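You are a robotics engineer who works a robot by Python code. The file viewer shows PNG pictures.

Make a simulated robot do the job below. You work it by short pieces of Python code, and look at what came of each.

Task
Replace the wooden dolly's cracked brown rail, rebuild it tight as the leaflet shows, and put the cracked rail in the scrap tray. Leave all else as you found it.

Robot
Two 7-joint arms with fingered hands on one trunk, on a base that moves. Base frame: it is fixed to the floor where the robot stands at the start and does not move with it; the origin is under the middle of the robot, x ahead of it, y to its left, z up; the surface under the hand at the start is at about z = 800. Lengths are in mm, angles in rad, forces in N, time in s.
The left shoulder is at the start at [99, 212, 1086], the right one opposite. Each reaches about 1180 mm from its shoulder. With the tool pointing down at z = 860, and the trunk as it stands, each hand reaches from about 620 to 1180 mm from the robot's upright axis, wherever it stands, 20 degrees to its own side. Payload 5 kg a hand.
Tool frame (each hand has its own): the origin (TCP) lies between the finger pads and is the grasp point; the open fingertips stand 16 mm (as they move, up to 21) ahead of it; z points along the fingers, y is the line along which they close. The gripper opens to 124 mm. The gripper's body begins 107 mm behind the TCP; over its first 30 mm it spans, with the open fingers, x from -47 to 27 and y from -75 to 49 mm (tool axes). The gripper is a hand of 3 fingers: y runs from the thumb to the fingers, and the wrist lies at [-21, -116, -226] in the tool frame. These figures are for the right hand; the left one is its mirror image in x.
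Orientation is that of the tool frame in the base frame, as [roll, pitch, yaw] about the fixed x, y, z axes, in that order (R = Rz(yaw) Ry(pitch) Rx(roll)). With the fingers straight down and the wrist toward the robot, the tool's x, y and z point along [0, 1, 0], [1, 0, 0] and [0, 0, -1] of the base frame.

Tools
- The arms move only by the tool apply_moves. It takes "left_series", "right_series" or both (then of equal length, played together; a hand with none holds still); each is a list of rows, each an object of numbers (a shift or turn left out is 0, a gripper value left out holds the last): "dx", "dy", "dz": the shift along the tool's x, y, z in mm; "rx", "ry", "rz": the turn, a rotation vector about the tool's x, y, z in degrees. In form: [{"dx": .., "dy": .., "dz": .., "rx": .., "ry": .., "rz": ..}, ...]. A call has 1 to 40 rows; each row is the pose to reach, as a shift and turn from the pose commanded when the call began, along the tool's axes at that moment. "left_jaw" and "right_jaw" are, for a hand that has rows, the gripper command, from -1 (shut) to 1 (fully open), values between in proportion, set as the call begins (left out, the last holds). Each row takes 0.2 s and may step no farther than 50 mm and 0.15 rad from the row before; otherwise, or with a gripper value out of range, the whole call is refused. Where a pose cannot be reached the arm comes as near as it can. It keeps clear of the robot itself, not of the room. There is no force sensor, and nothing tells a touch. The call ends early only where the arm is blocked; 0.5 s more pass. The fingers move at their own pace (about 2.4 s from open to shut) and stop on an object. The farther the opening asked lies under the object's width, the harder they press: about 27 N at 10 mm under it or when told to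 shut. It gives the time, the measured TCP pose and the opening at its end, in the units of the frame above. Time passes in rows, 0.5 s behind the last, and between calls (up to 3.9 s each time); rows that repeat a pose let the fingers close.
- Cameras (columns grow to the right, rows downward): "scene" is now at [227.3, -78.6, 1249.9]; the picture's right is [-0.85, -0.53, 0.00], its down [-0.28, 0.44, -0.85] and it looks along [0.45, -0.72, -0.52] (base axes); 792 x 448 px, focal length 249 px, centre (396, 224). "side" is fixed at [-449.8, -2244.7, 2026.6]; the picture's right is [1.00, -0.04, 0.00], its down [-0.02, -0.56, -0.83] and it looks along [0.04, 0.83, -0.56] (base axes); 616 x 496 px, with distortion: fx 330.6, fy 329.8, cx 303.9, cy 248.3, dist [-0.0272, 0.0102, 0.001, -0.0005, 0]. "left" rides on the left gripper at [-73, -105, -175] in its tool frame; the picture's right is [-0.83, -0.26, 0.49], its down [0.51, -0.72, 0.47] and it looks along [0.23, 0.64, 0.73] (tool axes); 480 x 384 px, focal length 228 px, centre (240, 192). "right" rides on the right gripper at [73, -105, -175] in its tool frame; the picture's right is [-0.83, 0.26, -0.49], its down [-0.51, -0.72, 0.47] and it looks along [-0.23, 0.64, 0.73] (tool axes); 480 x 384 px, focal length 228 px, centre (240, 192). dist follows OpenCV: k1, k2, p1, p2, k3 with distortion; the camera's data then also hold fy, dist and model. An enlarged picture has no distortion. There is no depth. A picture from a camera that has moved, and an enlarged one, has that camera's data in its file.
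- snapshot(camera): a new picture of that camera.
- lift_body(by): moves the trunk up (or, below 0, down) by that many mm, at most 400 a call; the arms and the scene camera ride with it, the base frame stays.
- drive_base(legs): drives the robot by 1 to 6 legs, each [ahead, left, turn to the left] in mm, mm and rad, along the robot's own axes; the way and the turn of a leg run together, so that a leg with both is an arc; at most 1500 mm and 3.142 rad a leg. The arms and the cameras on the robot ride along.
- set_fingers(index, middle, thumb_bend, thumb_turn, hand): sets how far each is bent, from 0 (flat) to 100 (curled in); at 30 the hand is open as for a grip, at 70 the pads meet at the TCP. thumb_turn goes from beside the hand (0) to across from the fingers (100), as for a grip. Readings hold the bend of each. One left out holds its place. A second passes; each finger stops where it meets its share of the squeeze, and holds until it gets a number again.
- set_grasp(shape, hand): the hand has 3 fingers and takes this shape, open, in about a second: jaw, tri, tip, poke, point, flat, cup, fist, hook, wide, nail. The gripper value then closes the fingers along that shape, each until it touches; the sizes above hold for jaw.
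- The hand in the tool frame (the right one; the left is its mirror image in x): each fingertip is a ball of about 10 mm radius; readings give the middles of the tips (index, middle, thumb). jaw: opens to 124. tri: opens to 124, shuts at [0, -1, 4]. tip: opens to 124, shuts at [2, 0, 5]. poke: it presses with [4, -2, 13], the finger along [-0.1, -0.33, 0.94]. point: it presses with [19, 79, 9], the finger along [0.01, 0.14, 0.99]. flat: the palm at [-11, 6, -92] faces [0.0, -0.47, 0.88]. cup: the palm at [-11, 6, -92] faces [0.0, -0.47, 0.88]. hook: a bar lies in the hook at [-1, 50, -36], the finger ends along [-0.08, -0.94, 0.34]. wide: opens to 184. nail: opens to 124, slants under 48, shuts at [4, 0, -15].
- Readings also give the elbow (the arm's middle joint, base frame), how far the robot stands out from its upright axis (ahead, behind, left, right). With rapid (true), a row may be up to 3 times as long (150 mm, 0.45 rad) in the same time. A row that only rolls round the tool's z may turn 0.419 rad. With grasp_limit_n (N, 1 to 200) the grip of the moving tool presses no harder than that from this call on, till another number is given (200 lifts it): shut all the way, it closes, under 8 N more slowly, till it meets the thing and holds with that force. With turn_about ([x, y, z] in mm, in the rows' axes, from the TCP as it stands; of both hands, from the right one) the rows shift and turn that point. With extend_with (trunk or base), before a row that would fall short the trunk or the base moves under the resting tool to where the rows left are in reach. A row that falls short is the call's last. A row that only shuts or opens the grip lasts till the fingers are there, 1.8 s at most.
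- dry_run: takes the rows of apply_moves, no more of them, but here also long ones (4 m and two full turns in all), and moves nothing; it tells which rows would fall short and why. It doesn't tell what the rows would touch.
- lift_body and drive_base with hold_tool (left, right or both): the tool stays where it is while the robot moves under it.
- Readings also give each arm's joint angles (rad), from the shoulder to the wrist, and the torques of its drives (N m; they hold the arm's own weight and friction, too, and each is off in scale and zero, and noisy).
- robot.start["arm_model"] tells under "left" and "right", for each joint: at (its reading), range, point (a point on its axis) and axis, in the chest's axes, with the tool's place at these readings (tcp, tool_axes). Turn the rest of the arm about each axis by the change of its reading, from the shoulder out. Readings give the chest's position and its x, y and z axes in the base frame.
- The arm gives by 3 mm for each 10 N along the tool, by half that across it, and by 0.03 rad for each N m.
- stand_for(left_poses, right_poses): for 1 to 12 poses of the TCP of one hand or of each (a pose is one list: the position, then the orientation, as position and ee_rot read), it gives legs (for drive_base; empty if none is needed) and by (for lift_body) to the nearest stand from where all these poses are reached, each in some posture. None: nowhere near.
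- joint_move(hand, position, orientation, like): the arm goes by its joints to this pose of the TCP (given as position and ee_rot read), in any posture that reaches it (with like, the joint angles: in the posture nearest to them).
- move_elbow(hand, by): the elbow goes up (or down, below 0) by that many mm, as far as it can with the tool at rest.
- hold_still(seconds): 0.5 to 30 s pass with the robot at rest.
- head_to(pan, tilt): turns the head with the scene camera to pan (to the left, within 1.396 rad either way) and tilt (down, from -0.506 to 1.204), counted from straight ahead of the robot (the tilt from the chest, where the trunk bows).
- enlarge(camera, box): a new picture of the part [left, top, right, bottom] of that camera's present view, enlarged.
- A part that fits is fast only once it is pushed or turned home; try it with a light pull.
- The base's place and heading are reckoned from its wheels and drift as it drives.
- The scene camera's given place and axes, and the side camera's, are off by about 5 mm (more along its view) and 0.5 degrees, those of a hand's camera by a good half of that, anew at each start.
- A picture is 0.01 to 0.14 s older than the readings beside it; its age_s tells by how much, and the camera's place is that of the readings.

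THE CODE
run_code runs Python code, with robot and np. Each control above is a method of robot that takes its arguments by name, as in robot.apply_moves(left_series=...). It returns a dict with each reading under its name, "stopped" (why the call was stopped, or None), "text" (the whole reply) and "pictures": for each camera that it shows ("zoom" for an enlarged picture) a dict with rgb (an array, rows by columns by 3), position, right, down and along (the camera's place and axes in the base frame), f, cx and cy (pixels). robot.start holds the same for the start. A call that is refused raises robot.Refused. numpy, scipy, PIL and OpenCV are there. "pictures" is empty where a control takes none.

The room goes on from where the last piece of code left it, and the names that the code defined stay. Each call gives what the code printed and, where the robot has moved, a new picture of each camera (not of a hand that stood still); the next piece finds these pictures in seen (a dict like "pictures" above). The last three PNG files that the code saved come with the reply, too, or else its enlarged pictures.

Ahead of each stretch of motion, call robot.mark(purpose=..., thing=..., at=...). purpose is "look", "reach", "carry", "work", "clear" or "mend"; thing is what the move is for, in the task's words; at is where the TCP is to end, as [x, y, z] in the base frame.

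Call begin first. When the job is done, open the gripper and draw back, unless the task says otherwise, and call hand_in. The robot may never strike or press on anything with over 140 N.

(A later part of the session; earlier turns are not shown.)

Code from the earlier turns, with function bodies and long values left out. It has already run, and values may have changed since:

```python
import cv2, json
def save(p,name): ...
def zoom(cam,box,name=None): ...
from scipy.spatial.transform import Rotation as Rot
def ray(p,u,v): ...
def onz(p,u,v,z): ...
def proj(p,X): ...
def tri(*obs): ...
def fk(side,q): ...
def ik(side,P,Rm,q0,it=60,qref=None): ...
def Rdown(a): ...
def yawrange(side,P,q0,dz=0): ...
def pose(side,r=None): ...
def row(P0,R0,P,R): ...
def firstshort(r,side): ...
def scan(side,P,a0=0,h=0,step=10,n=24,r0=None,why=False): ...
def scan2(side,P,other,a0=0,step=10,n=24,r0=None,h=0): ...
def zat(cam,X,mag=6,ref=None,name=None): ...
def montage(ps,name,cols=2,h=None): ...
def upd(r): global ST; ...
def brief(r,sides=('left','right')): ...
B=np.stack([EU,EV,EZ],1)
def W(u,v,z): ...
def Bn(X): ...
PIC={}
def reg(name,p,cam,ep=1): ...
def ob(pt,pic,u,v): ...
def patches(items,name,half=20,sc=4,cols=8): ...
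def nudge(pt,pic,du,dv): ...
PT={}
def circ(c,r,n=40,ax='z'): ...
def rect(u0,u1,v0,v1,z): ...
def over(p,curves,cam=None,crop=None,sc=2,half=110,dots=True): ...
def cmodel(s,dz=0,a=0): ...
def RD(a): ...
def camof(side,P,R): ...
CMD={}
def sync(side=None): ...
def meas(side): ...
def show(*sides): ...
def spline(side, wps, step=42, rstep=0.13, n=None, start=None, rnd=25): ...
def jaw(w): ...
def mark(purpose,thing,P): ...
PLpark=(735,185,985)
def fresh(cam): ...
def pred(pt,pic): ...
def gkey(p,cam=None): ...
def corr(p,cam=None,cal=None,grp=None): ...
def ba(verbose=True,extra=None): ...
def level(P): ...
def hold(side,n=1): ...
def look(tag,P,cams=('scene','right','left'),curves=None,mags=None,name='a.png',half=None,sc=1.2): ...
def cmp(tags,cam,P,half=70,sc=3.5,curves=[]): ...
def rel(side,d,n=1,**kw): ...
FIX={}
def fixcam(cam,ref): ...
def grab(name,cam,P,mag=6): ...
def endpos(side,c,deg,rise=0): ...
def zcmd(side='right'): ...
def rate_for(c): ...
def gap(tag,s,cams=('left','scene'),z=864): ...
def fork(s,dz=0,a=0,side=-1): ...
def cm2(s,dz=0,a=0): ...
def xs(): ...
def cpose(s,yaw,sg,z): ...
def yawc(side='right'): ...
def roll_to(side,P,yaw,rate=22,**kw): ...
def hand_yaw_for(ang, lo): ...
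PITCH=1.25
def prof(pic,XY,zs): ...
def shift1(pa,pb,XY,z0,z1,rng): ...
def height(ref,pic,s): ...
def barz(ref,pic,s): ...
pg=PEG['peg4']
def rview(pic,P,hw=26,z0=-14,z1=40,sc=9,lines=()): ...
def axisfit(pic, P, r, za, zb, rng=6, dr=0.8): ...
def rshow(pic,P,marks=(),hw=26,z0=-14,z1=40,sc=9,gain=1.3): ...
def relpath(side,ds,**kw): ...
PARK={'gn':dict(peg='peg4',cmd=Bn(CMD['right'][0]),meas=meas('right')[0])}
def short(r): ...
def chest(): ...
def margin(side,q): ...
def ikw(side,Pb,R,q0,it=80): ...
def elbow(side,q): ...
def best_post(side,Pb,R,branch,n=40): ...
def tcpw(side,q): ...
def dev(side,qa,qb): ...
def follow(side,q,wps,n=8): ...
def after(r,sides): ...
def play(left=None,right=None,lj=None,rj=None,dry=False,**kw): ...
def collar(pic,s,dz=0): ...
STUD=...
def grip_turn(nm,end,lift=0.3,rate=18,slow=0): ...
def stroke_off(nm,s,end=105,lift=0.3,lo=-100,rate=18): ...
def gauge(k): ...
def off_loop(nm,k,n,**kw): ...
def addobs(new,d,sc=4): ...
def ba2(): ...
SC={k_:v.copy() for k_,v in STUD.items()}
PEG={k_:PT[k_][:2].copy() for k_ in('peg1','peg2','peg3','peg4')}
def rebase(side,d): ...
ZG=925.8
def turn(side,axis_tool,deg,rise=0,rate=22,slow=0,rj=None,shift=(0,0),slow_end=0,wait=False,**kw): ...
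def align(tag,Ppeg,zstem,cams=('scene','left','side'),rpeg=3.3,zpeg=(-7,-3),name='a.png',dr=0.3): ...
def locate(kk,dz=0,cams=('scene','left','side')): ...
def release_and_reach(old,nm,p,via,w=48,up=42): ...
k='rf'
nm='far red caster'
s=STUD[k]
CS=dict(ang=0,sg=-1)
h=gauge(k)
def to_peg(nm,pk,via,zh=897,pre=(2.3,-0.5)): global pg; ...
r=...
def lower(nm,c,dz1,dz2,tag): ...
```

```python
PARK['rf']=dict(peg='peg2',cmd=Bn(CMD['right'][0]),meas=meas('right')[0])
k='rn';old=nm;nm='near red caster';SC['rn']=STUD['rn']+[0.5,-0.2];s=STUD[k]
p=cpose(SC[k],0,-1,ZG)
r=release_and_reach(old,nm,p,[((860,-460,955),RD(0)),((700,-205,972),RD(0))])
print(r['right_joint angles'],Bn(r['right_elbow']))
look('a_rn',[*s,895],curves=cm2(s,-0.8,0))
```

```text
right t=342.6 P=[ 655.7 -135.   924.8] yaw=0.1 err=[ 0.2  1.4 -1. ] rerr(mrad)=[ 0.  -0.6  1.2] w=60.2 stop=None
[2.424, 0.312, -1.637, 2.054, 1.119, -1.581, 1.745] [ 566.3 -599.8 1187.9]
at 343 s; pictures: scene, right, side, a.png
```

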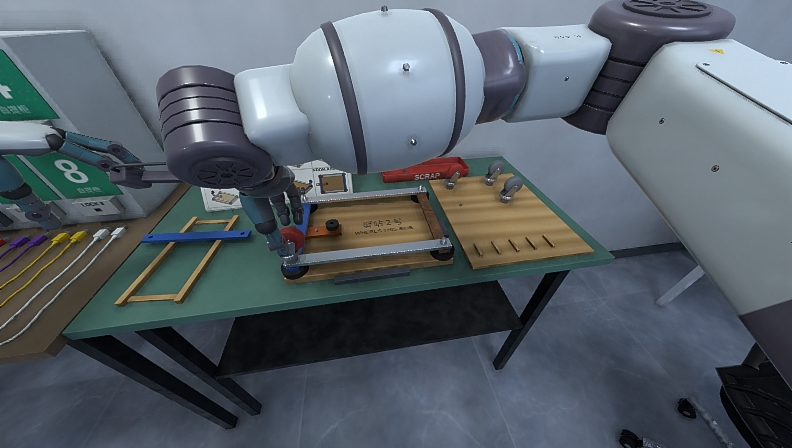

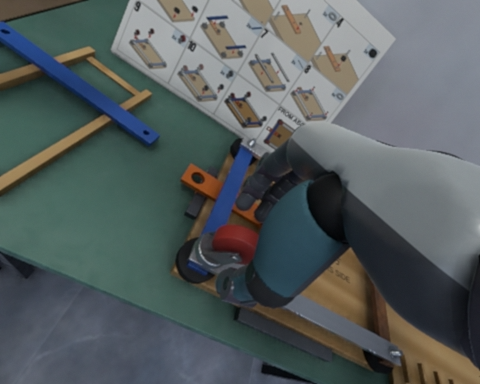

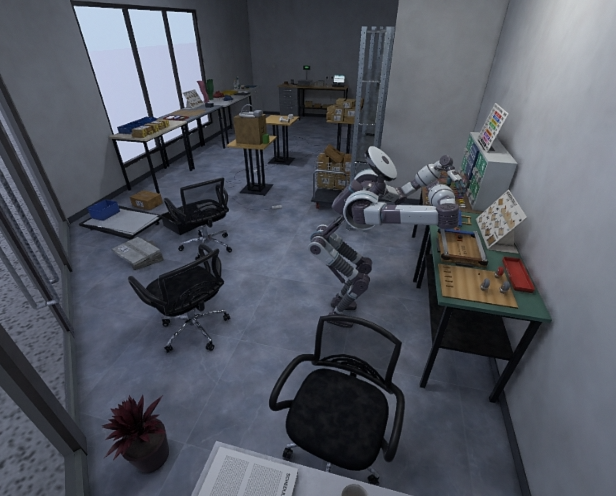

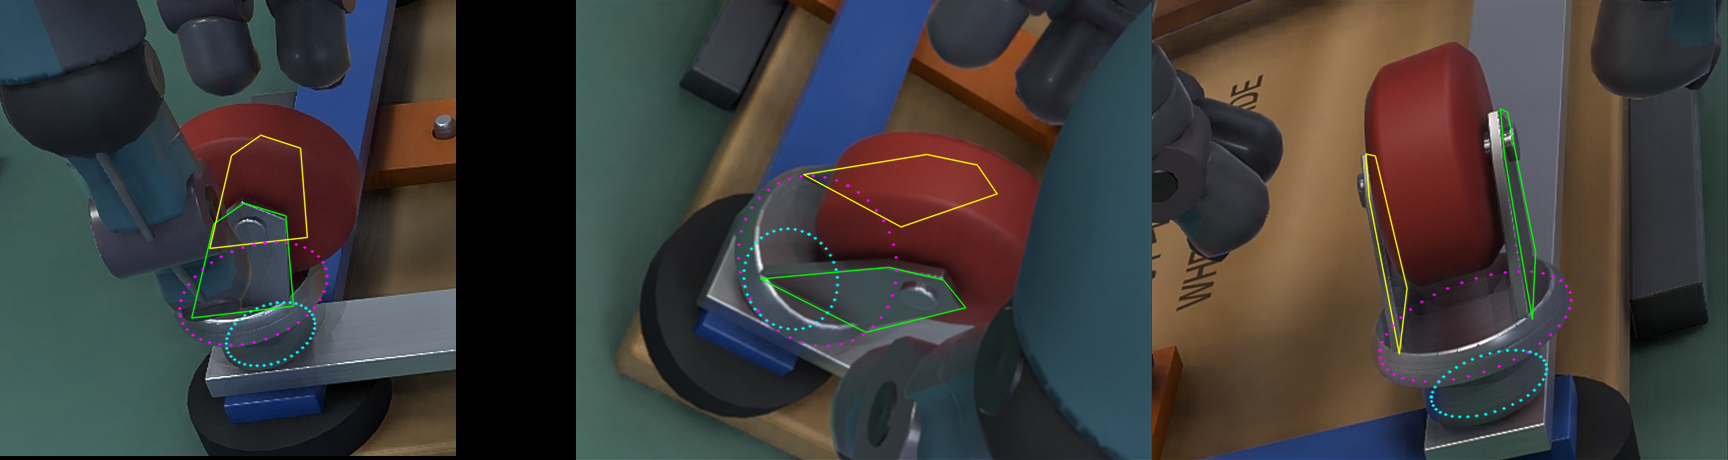

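```python
grab('r5_bR','right',[797,19,819],6);grab('r5_bL','right',[820,238,819],6);grab('r5_rf','right',[*STUD['rf'],858],6)
CS=dict(ang=0,sg=-1)
r=grip_turn(nm,115,slow=2);h=gauge(k);print(h)
ok=(not r['bad']) and r['right_gripper_width']<19 and off_loop(nm,k,7,end=115)
if ok:
    r=stroke_off(nm,SC[k],end=45,lift=2.5);h=gauge(k);print(h,PITCH*CS['ang']/360)
montage(gap('f6',s),'b.png',2)
```

```text
t=346.9 ang=115 sg=-1 yaw=114.9 e_end=[ 2.1  2.2 -1.2] tips y=16.8,16.7,-16.7 q2=0.382 elbow z=1078.2
(0.6, np.float64(0.97))
   open err [ 1.2 -1.4  0.6] -65.1 | t=358.2 ang=295 sg=1 yaw=115.1 e_end=[-1.1  3.5 -0.4] tips y=13.8,15.7,-19.2 q2=0.419 elbow z=1109.4
   height 1.1 (expected 1.0) match 0.89
   open err [ 2.  -1.5  0.1] -64.9 | t=368.0 ang=475 sg=-1 yaw=115.1 e_end=[ 0.   2.6 -0.9] tips y=15.9,17.4,-18.3 q2=0.391 elbow z=1108.6
   height 1.8 (expected 1.6) match 0.98
   open err [-0.5 -1.1  1.4] -65.2 | t=380.0 ang=655 sg=1 yaw=115.3 e_end=[-2.   1.7 -0.9] tips y=14.3,16.1,-19.0 q2=0.421 elbow z=1112.7
   height 2.3 (expected 2.3) match 0.92
   open err [ 2.3 -0.1 -0.3] -65.0 | t=390.0 ang=835 sg=-1 yaw=115.1 e_end=[0.3 2.3 0. ] tips y=15.9,15.5,-17.9 q2=0.391 elbow z=1111.4
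   height 2.9 (expected 2.9) match 0.98
   open err [-0.6  0.4  0.3] -65.0 | t=402.0 ang=1015 sg=1 yaw=115.4 e_end=[-1.2  3.1  0.3] tips y=15.9,15.7,-17.7 q2=0.415 elbow z=1108.5
   height 3.4 (expected 3.5) match 0.93
   open err [ 1.9  1.4 -0.3] -65.1 | t=411.4 ang=1195 sg=-1 yaw=115.1 e_end=[-0.4  2.7 -0.3] tips y=15.5,15.6,-18.0 q2=0.389 elbow z=1109.1
   height 4.2 (expected 4.1) match 0.99
   open err [0.  1.7 0.1] -65.2 | t=423.1 ang=1375 sg=1 yaw=115.1 e_end=[-0.7  2.7  0. ] tips y=15.0,15.8,-18.3 q2=0.417 elbow z=1113.5
   height 4.6 (expected 4.8) match 0.97
   open err [ 0.4 -1.   0.5] -64.6 | t=432.3 ang=1485 sg=-1 yaw=45.1 e_end=[-0.1  1.7  0. ] tips y=13.7,15.1,-20.6 q2=0.459 elbow z=1214.9
(4.6, np.float64(0.96)) 5.15625
at 432 s; pictures: scene, right, side, b.png
```

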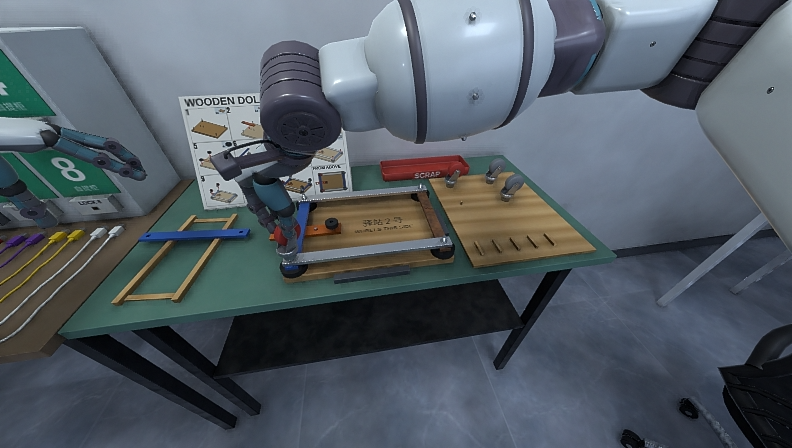

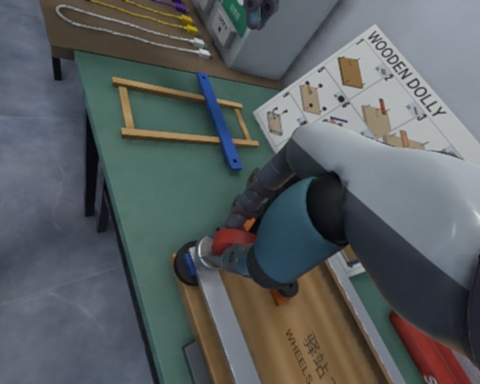

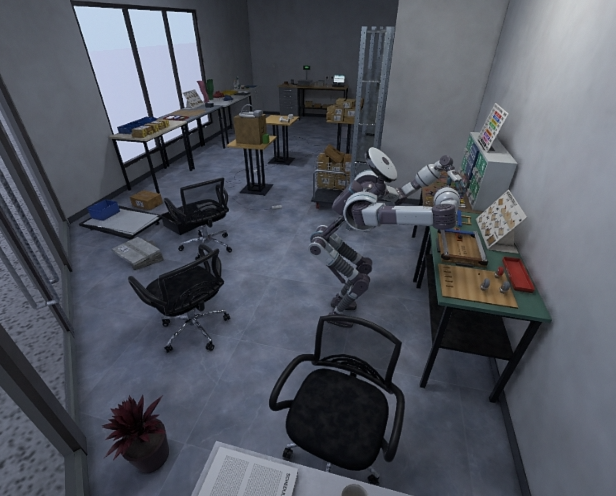

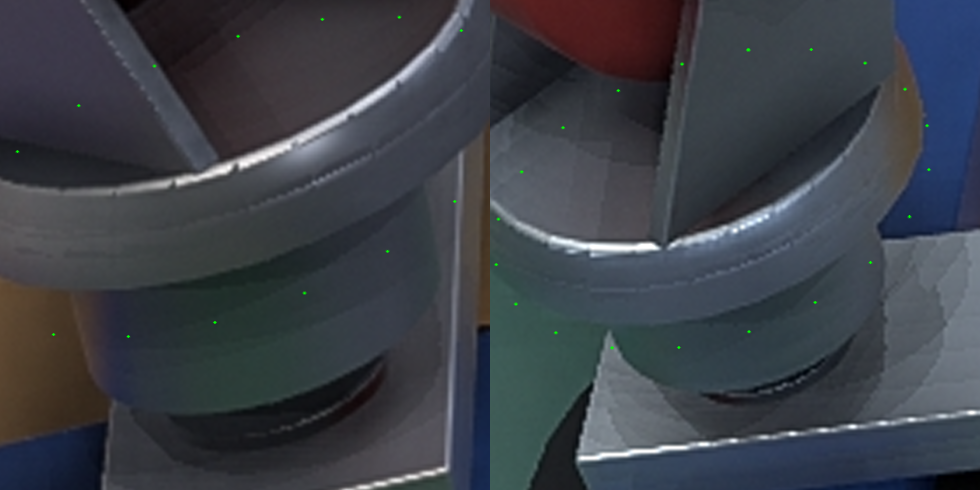

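```python
print(height('ref_rn_left','f6_left',s))
mark('work',nm,Bn(CMD['right'][0])+[0,0,3])
r=rel('right',(0,0,3),n=2);show('right');print(r['right_fingertips'])
montage(gap('f7',s),'b.png',2);print(gauge(k),height('ref_rn_left','f7_left',s))
```

```text
(6.3, np.float64(0.97))
right t=433.2 P=[ 661.6 -131.9  934.9] yaw=44.9 err=[ 1.9  2.8 -1.1] rerr(mrad)=[ 4.  -4.  -1.2] w=9.7 stop=None
[[5.2, 14.1, 4.5], [-16.6, 12.7, 4.3], [0.8, -20.6, 4.0]]
(7.8, np.float64(0.62)) (10.6, np.float64(0.99))
at 433 s; pictures: scene, right, side, b.png
```

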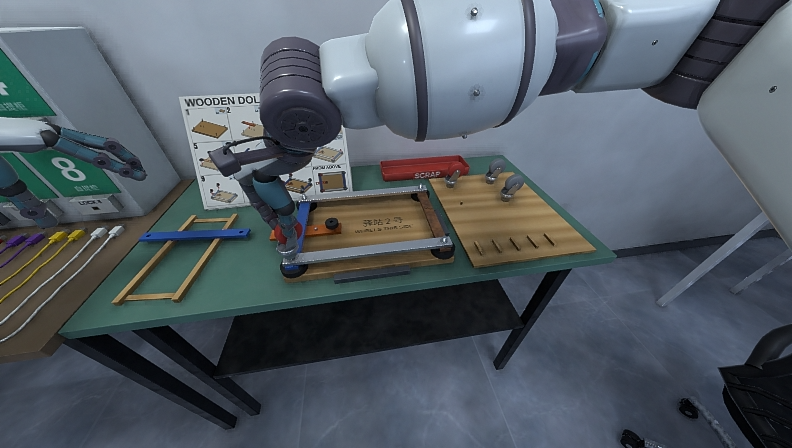

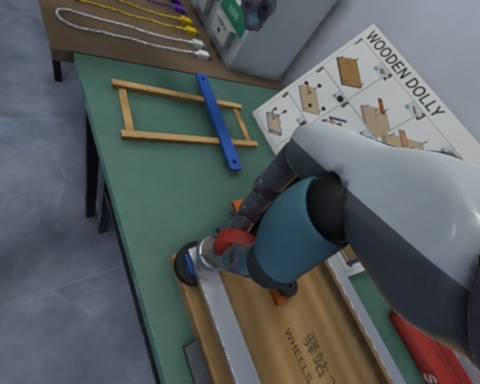

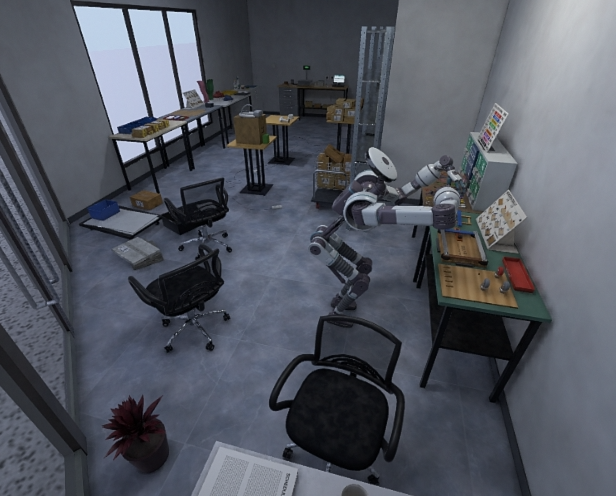

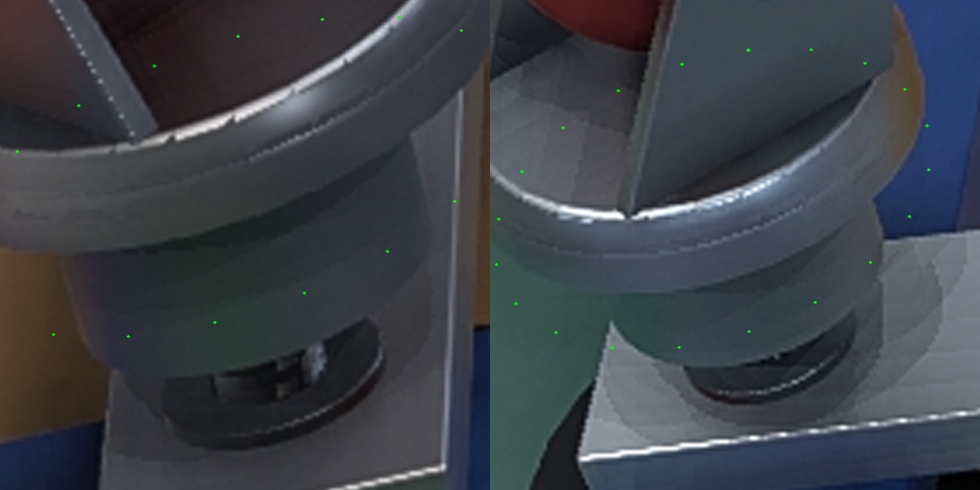

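```python
look('f8',[*s,905],curves=[],sc=1.25,mags={'left':4.5})
montage([over('f8_right',cm2(s,8,32),sc=1.5),over('f8_left',cm2(s,8,32),sc=1.5)],'b.png',2)
```

```text
at 433 s; pictures: a.png, b.png
```

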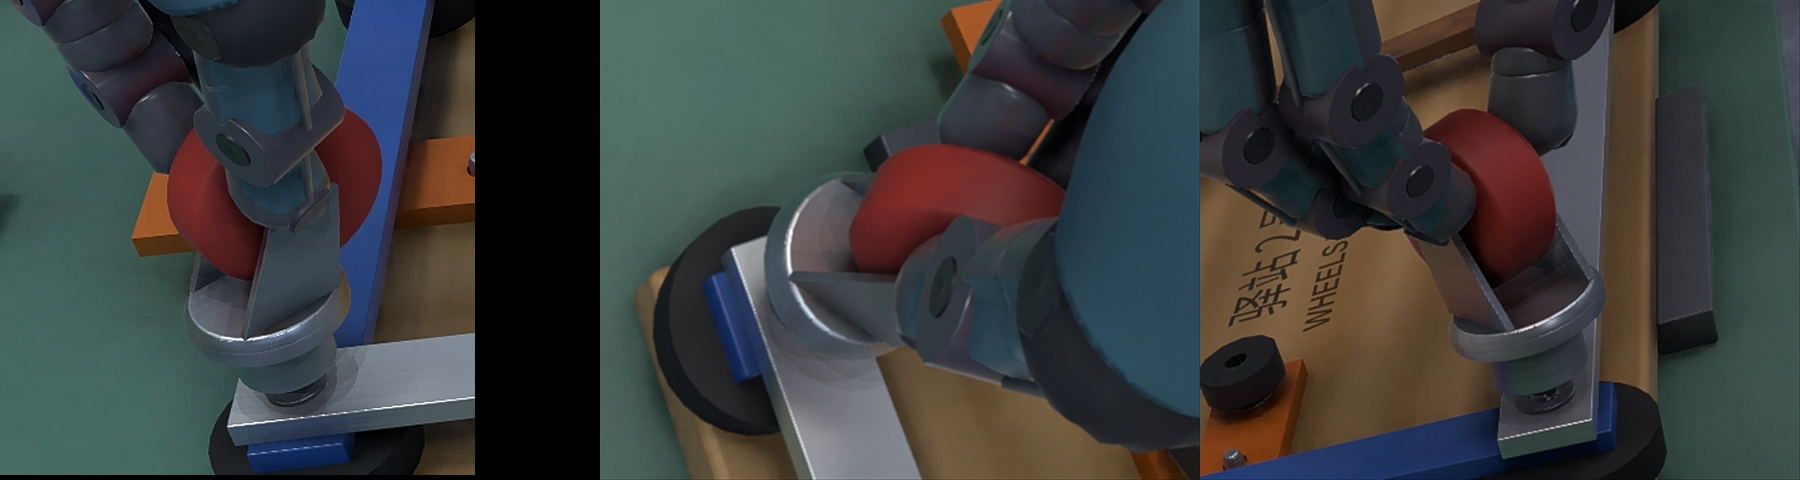

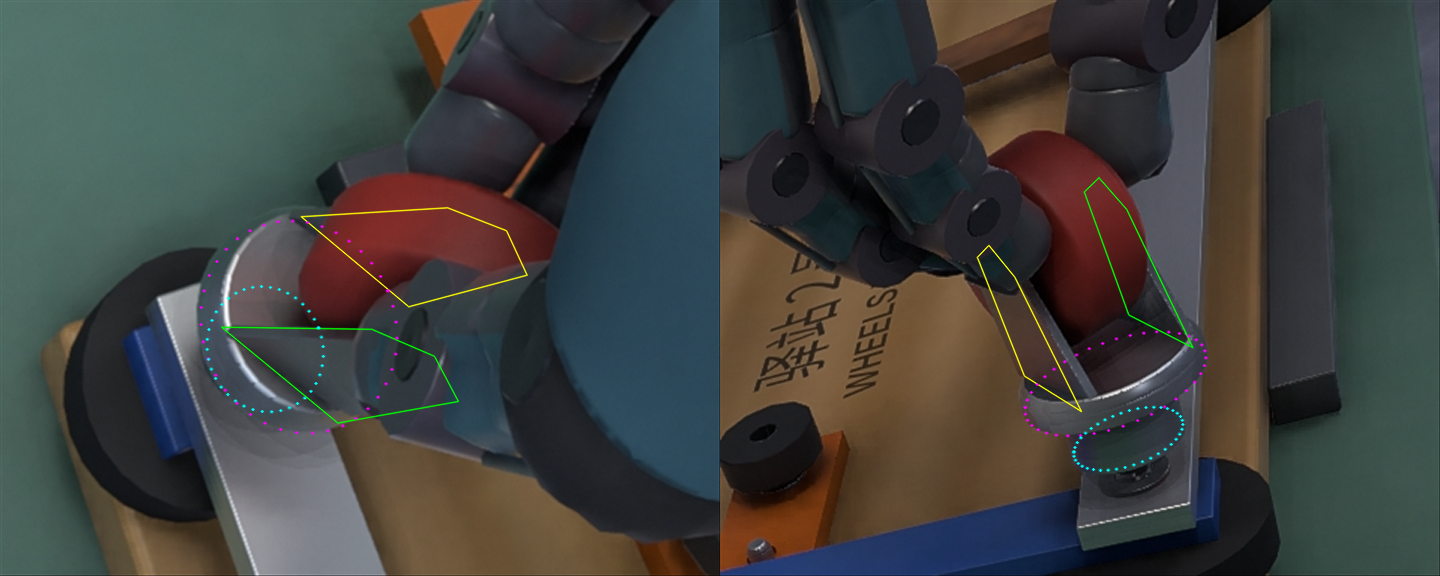

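```python
r=robot.snapshot(camera='right');print([k_ for k_ in r.keys()]);print(r['text'][:900])
```

```text
['stopped', 'text', 'taken', 'pictures']
taken
at 433 s; pictures: none, as the robot has not moved
```

```python
mark('mend',nm,Bn(CMD['right'][0])+[0,0,-4.5])
r=rel('right',(0,0,-4.5),n=2);show('right')
r=play(right=hold('right'),rj=jaw(36))
TC=11.3
p=cpose(STUD[k]+[-0.3,-1.0],34,-1,ZG+3.6)
r=play(right=spline('right',[p],rstep=0.1));show('right')
look('f9',[*s,905],curves=cm2(s,4.2,34),mags={'left':4.5})
```

```text
right t=433.9 P=[ 659.9 -133.6  931.5] yaw=44.9 err=[0.1 1.1 0. ] rerr(mrad)=[ 4.7 -6.1 -2.2] w=9.3 stop=None
right t=436.7 P=[ 658.4 -135.9  929. ] yaw=33.9 err=[-0.1  1.  -0.4] rerr(mrad)=[ 4.5  2.3 -2.2] w=36.6 stop=None
at 437 s; pictures: scene, right, side, a.png
```

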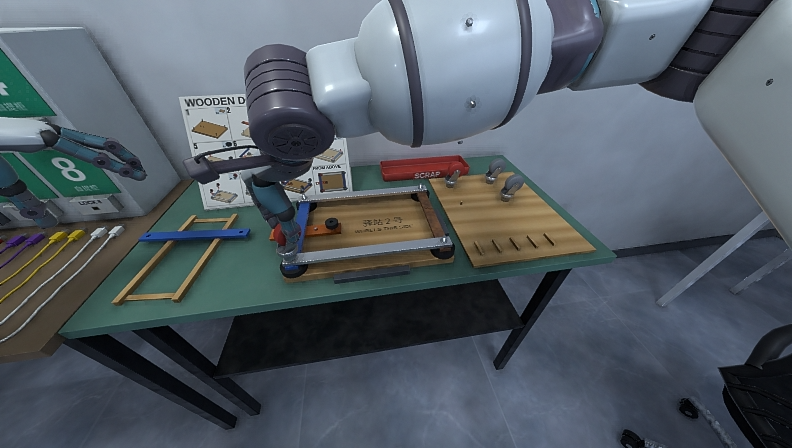

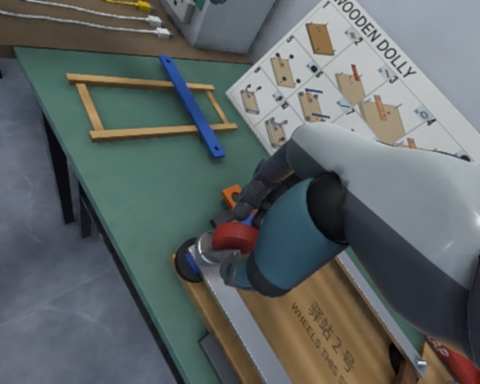

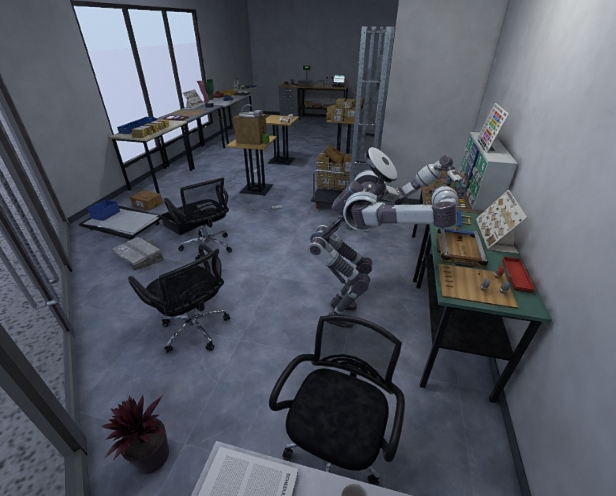

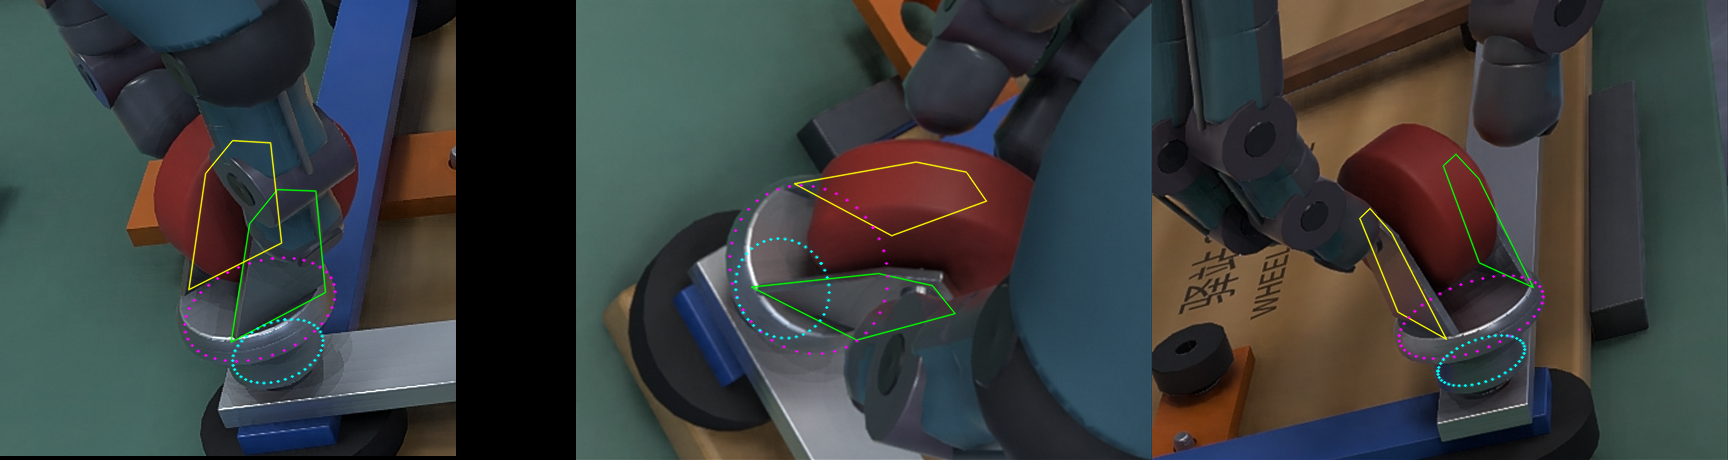

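```python
P0,R0=CMD['right'];mark('mend',nm,Bn(P0))
r=play(right=[(P0-R0[:,0]*1.8+[0,0,-0.5],R0)]*2,rj=-1);show('right');print(r['right_fingertips'])
if r['right_gripper_width']>12:
    r=to_peg(nm,'peg1',[((740,-340,965),RD(18)),((810,-500,958),RD(5))],zh=896,pre=(1.5,-1.5));print(r['right_fingertips'])
    d=align('h10',[*pg,818],823)
```

```text
right t=437.5 P=[ 657.7 -138.1  929.6] yaw=33.9 err=[-1.9  0.3  0.7] rerr(mrad)=[ 3.6  1.7 -1.2] w=21.9 stop=None
[[8.6, 20.6, 5.0], [-15.1, 23.5, 4.9], [0.0, -20.0, 4.1]]
right t=441.5 P=[ 838.9 -573.3  895.7] yaw=-0.2 err=[ 3.3 -1.1 -0.3] rerr(mrad)=[ 2.   0.6 -2.8] w=17.6 stop=None
[[8.8, 18.4, 4.9], [-14.1, 20.6, 3.6], [0.8, -14.7, 2.0]]
scene peg 0.20 (r 3.5) stem -2.50 (r 12.2) collar -2.20 diff -2.70 [-0.45, -0.89]
left peg -1.30 (r 3.1) stem 5.70 (r 12.1) collar -2.10 diff 7.00 [-0.96, -0.28]
side peg -0.70 (r 3.2) stem 5.95 (r 12.3) collar 5.70 diff 6.65 [0.94, -0.34]
stem minus peg (u,v): [-2.74, 1.23]
at 442 s; pictures: scene, right, side, a.png
```

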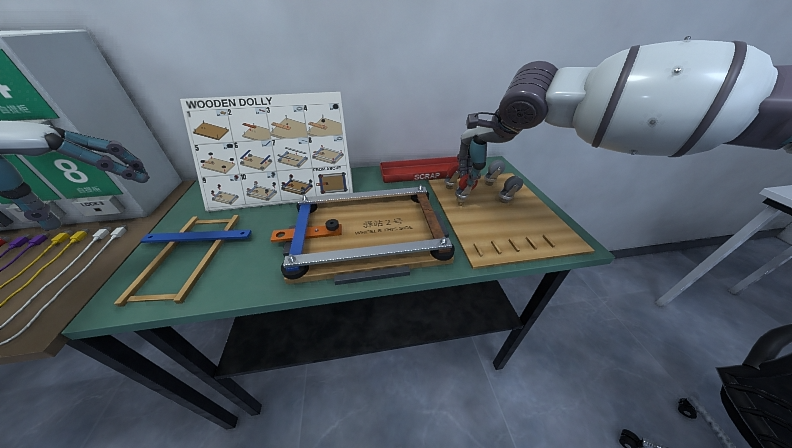

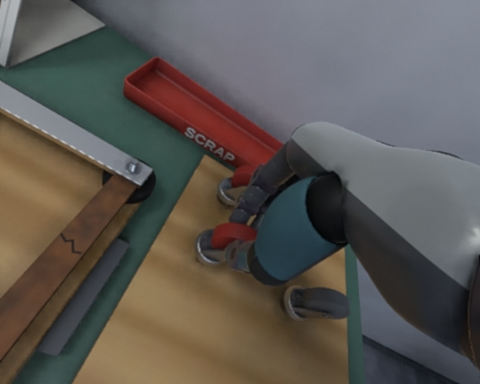

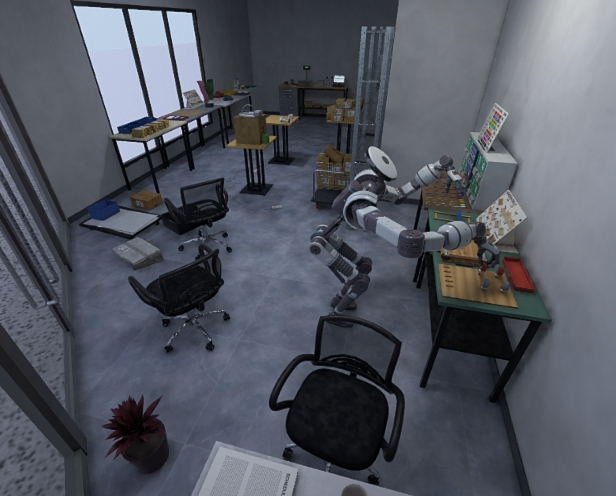

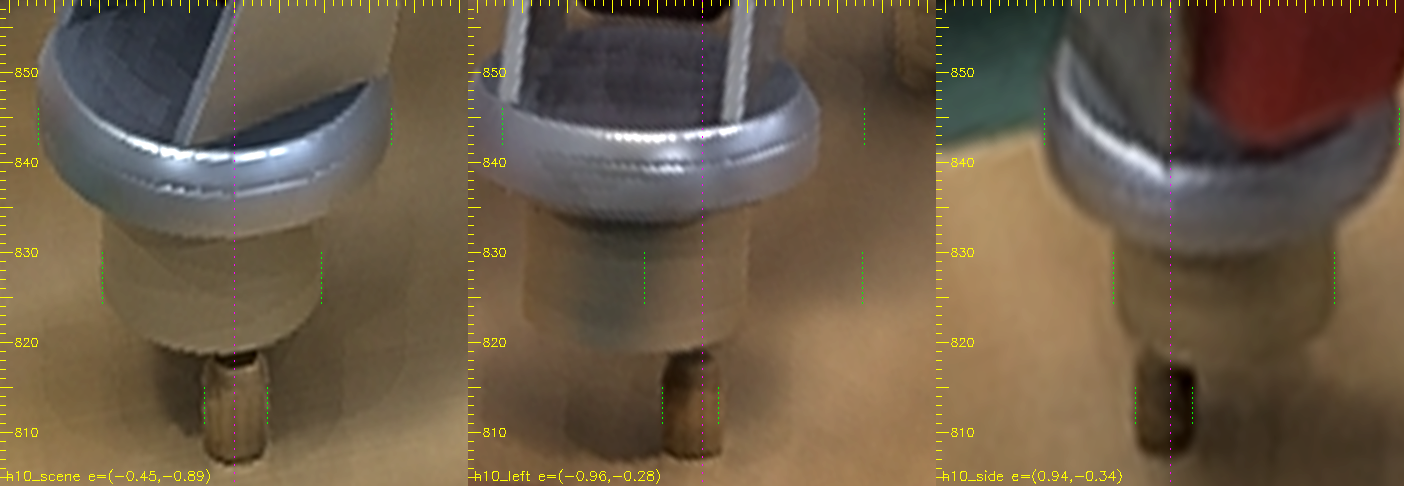

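```python
mark('carry',nm,Bn(CMD['right'][0])+[-4.8,0.2,-3])
r=rel('right',(-4.8,0.2,-3),n=2);show('right')
d=align('h11',[*pg,818],821,zpeg=(-8.5,-5.5))
```

```text
right t=442.3 P=[ 833.5 -573.5  892. ] yaw=-0.2 err=[ 2.7 -1.6 -1. ] rerr(mrad)=[ 2.  -0.6 -2.8] w=17.6 stop=None
scene peg 0.20 (r 3.2) stem -0.30 (r 12.4) collar -0.20 diff -0.50 [-0.45, -0.89]
left peg -1.10 (r 3.2) stem -2.10 (r 12.4) collar -1.90 diff -1.00 [-0.96, -0.28]
side peg -0.70 (r 3.1) stem 0.70 (r 12.3) collar 0.20 diff 1.40 [0.94, -0.34]
stem minus peg (u,v): [1.2, -0.12]
at 442 s; pictures: scene, right, side, a.png
```

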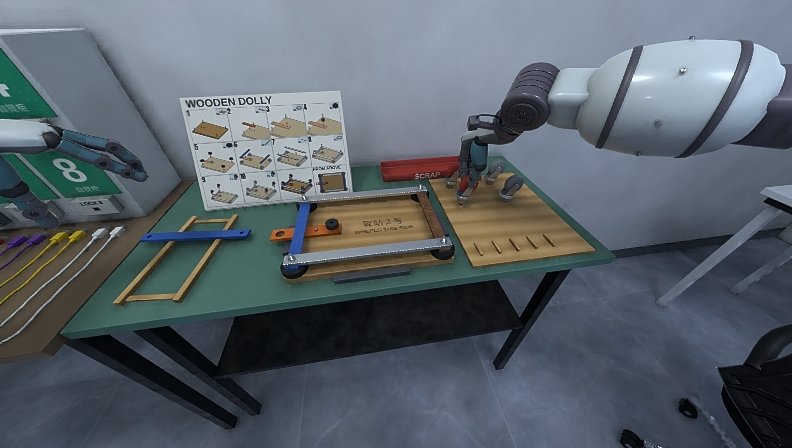

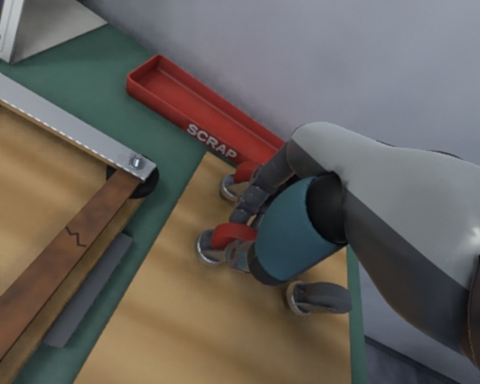

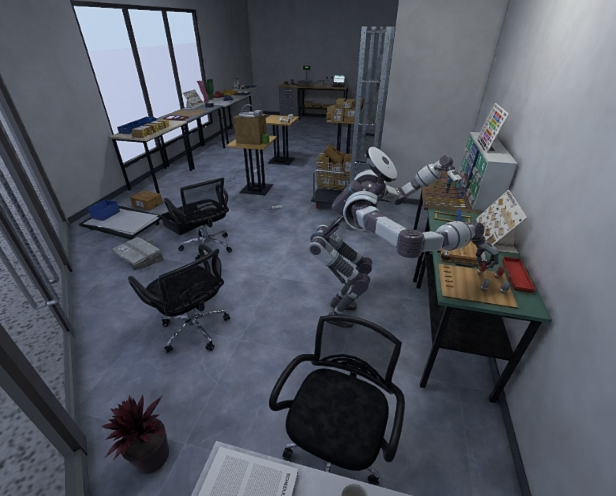

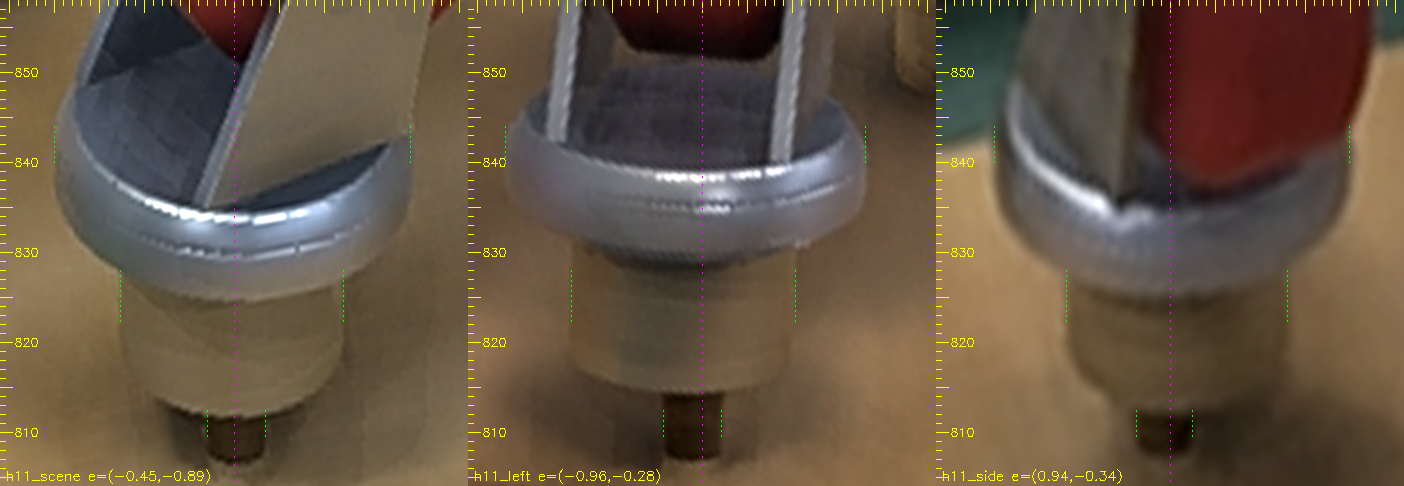

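```python
def lower(nm,c,dz1,dz2,tag):
    mark('carry',nm,Bn(CMD['right'][0])+[c[0],c[1],-dz1-dz2])
    r=relpath('right',[(c[0],c[1],-z) for z in((1.5,4.5,dz1) if dz1>5 else (0.3,dz1))]);show('right')
    e=meas('right')[0][2]-zcmd()
    if e<1.8:
        r=relpath('right',[(0,0,-dz2*0.6),(0,0,-dz2)]);show('right')
    T=[]
    for cc in('scene','left','side'):
        grab(tag+'_'+cc,cc,[*pg,830]);T.append(rshow(tag+'_'+cc,[*pg,818],z0=-22,z1=32))
    montage(T,'a.png',3)
lower(nm,(-0.8,0.1),3.5,7.2,'h12')
```

```text
right t=442.9 P=[ 831.  -573.2  889.5] yaw=-0.2 err=[ 1.  -1.4  0. ] rerr(mrad)=[ 2.   0.6 -2.8] w=17.6 stop=None
right t=443.6 P=[ 829.9 -572.8  880.8] yaw=-0.2 err=[-0.1 -1.  -1.5] rerr(mrad)=[ 2.   0.6 -2.8] w=17.6 stop=None
at 444 s; pictures: scene, right, side, a.png
```

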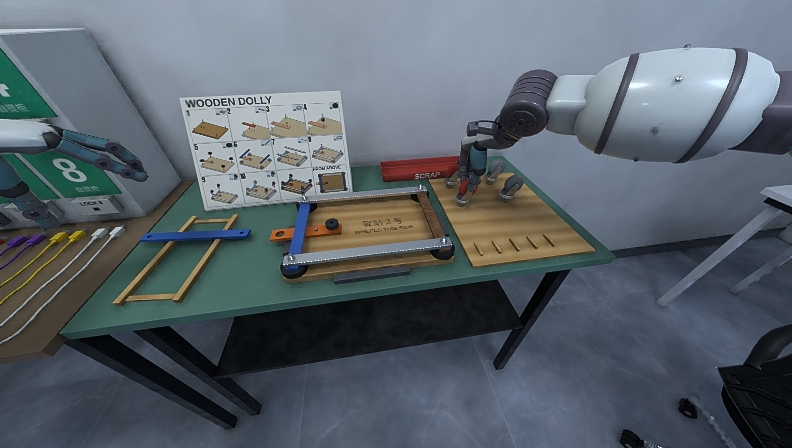

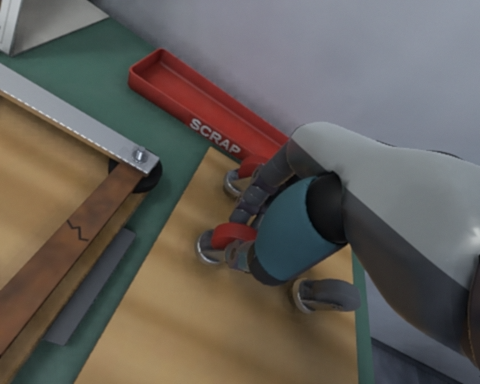

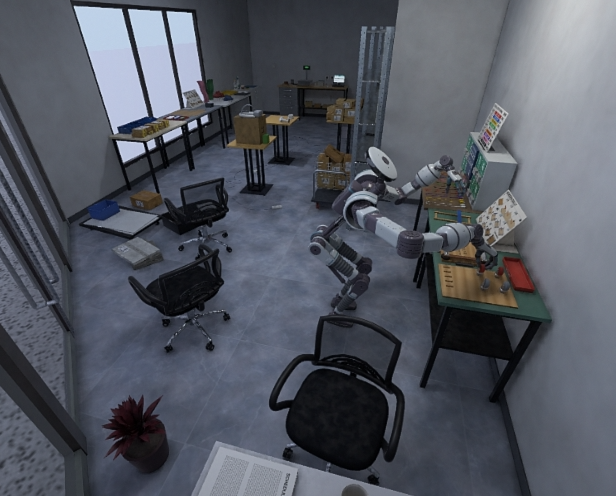

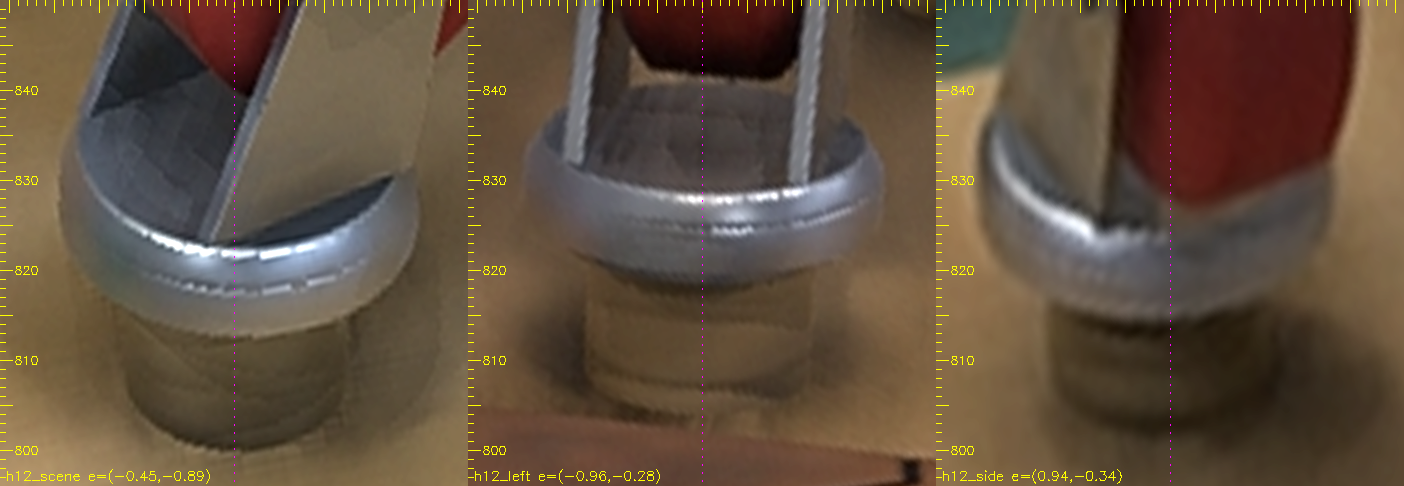

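```python
PARK['rn']=dict(peg='peg1',cmd=Bn(CMD['right'][0]),meas=meas('right')[0])
def topview(pic,u0,u1,v0,v1,z,sc=2.0,grid=50):
    q=corr(PIC[pic]);U,V=np.meshgrid(np.arange(u1,u0,-1/sc),np.arange(v1,v0,-1/sc),indexing='ij')
    X=np.stack([U,V,np.full_like(U,z)],-1);uv=proj(q,X.reshape(-1,3)@B.T).reshape(*U.shape,2).astype(np.float32)
    im=cv2.remap(np.asarray(q['rgb']).astype(np.uint8),uv[...,0],uv[...,1],cv2.INTER_CUBIC)
    if grid:
        for u in np.arange(np.ceil(u0/grid)*grid,u1,grid):
            y=int(round((u1-u)*sc));im[min(y,im.shape[0]-1),::4]=(255,255,0);cv2.putText(im,str(int(u)),(2,y-2),0,0.4,(255,255,0),1)
        for v in np.arange(np.ceil(v0/grid)*grid,v1,grid):
            x=int(round((v1-v)*sc));im[::4,min(x,im.shape[1]-1)]=(255,255,0);cv2.putText(im,str(int(v)),(x+2,12),0,0.4,(255,255,0),1)
    return im
grab('rack_s','scene',[750,190,812],2.2)
montage([topview('rack_s',570,960,-80,400,812)],'a.png',1)
def camof(side,P,R):
    s_=1 if side=='right' else -1
    return dict(position=P+R@[73*s_,-105,-175],right=R@[-.83,.26*s_,-.49*s_],down=R@[-.51*s_,-.72,.47],along=R@[-.23*s_,.64,.73],f=228.4,cx=240,cy=192)
def RT(a,t): return RD(a)@Rot.from_rotvec([-np.radians(t),0,0]).as_matrix()
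for P,a,t in[((735,-650,985),55,15),((780,-640,985),55,10),((760,-620,990),55,5),((800,-620,990),60,5),((780,-620,990),50,0)]:
    c=camof('right',W(*P),RT(a,t));print(P,a,t,Bn(c['position']),{k_:proj(c,W(*STUD[k_],860)).round().tolist() for k_ in STUD})
```

```text
(735, -650, 985) 55 15 [ 591.  -728.3 1126.9] {'gn': [101.0, 168.0], 'gf': [223.0, 185.0], 'rn': [94.0, 65.0], 'rf': [185.0, 100.0]}
(780, -640, 985) 55 10 [ 643.5 -707.7 1139.1] {'gn': [68.0, 160.0], 'gf': [212.0, 177.0], 'rn': [75.0, 42.0], 'rf': [178.0, 82.0]}
(760, -620, 990) 55 5 [ 631.5 -676.3 1155.2] {'gn': [92.0, 167.0], 'gf': [228.0, 179.0], 'rn': [91.0, 39.0], 'rf': [194.0, 76.0]}
(800, -620, 990) 60 5 [ 676.9 -687.3 1155.2] {'gn': [70.0, 158.0], 'gf': [217.0, 181.0], 'rn': [93.0, 36.0], 'rf': [195.0, 78.0]}
(780, -620, 990) 50 0 [ 656.6 -653.5 1165. ] {'gn': [67.0, 165.0], 'gf': [217.0, 165.0], 'rn': [54.0, 12.0], 'rf': [176.0, 49.0]}
at 444 s; pictures: a.png
```

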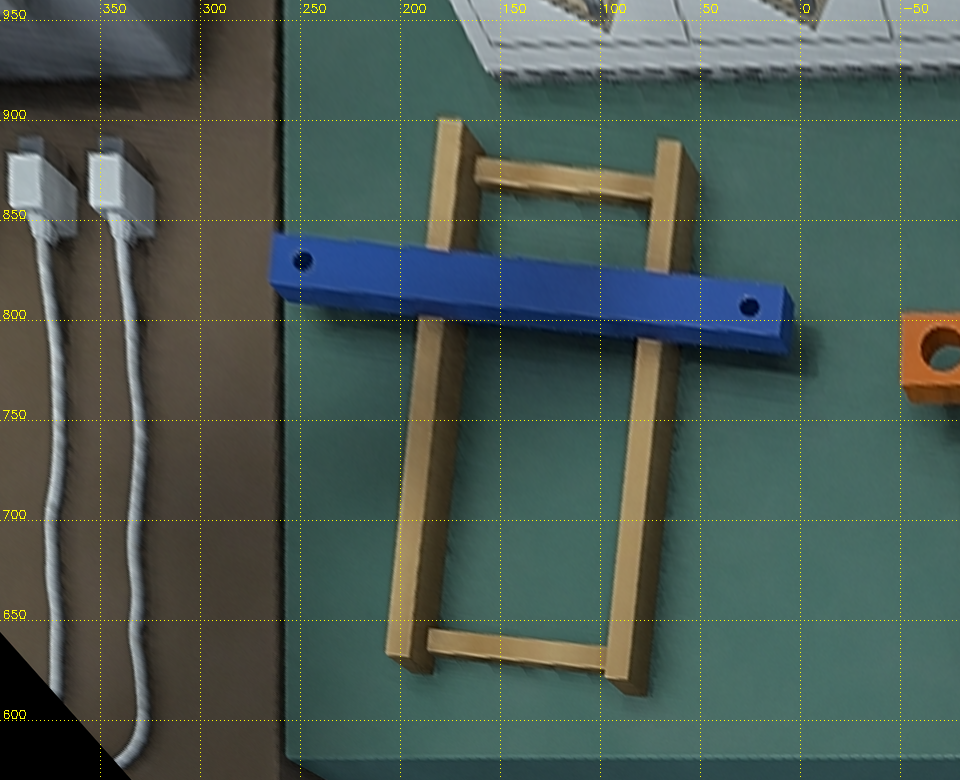

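```python
PRview=(745,-630,985);RRview=RT(55,12)
P0=Bn(CMD['right'][0]);R0=CMD['right'][1]
mark('clear',nm,PRview)
ser=hold('right')+[(W(*(P0+[0,0,15])),R0)]
ser+=spline('right',[(P0+[0,0,48],R0),(PRview,RRview)],start=ser[-1])
r=play(right=ser,rj=jaw(46));show()
mark('reach','near metal bar',PLpark)
r=upd(robot.move_elbow(hand='left',by=210));show('left');print(r['left_joint angles'],Bn(r['left_elbow']),r['stopped'])
```

```text
left t=447.5 P=[733.  183.7 986.7] yaw=-55.1 err=[-2.  -1.3  1.7] rerr(mrad)=[ 1.3 -1.5 -1.9] w=123.8 stop=None
right t=447.5 P=[ 745.2 -630.2  985.5] yaw=55.0 err=[ 0.2 -0.2  0.5] rerr(mrad)=[ 3.9 -5.2  0.3] w=45.9 stop=None
left t=450.2 P=[733.1 183.8 986.9] yaw=-55.1 err=[-1.9 -1.2  1.9] rerr(mrad)=[ 1.3 -1.5 -1.9] w=123.8 stop=None
[1.888, 1.408, -1.021, 1.67, 2.145, -1.124, -0.777] [ 231.8  407.7 1068.8] None
at 450 s; pictures: scene, right, side
```

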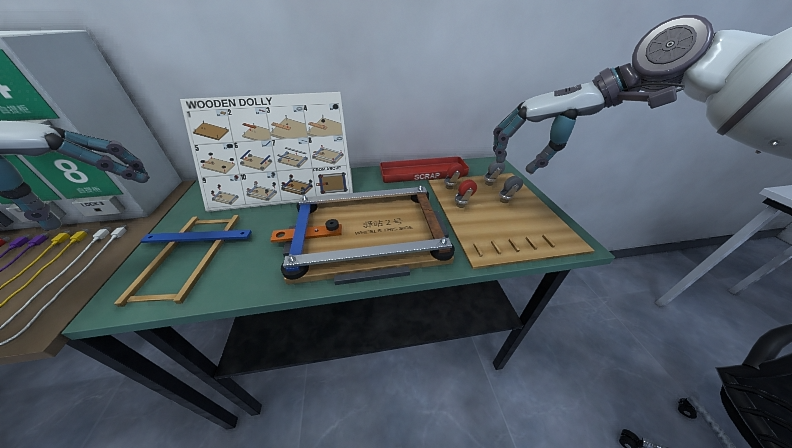

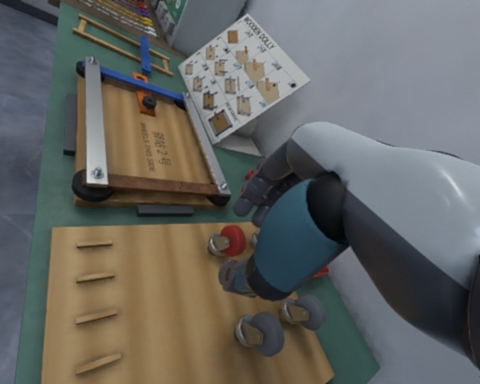

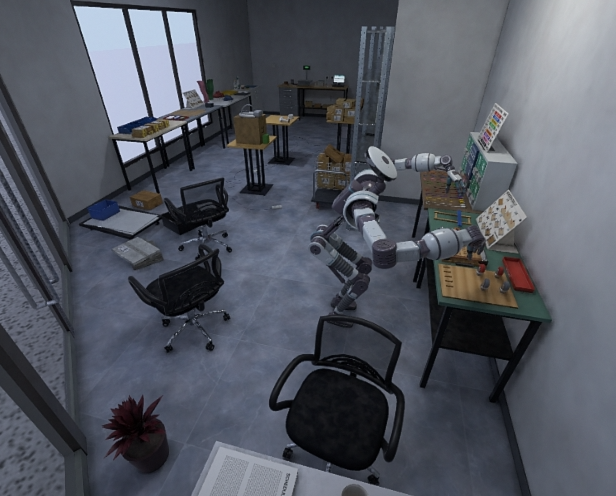

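```python
FIX.clear();new=[]
for kk in STUD:
    PT['tip_'+kk]=np.array([*STUD[kk],864.0])
    for c in('scene','left','right','side'):
        n='T_'+kk+'_'+c;grab(n,c,[*STUD[kk],857],6);new.append(pred('tip_'+kk,n))
grab('T_pb_right','right',[615,-520,810],5);grab('T_pb_left','left',[615,-520,810],6);grab('T_pb_scene','scene',[615,-520,810],6)
grab('T_bR_left','left',PT['blueR'],6);grab('T_bR_right','right',PT['blueR'],6);grab('T_bR_scene','scene',[808,129,819],5)
new+=[pred(*a) for a in[('pbNL','T_pb_right'),('pbNL','T_pb_left'),('pbNL','T_pb_scene'),('r1a','T_pb_scene'),('blueR','T_bR_left'),('blueR','T_bR_right'),('blueR','T_bR_scene'),('blueL','T_bR_scene')]]
patches([(a+' '+b[-5:],b,u,v) for a,b,u,v in new],'a.png',half=27,sc=3)
```

```text
at 450 s; pictures: a.png
```

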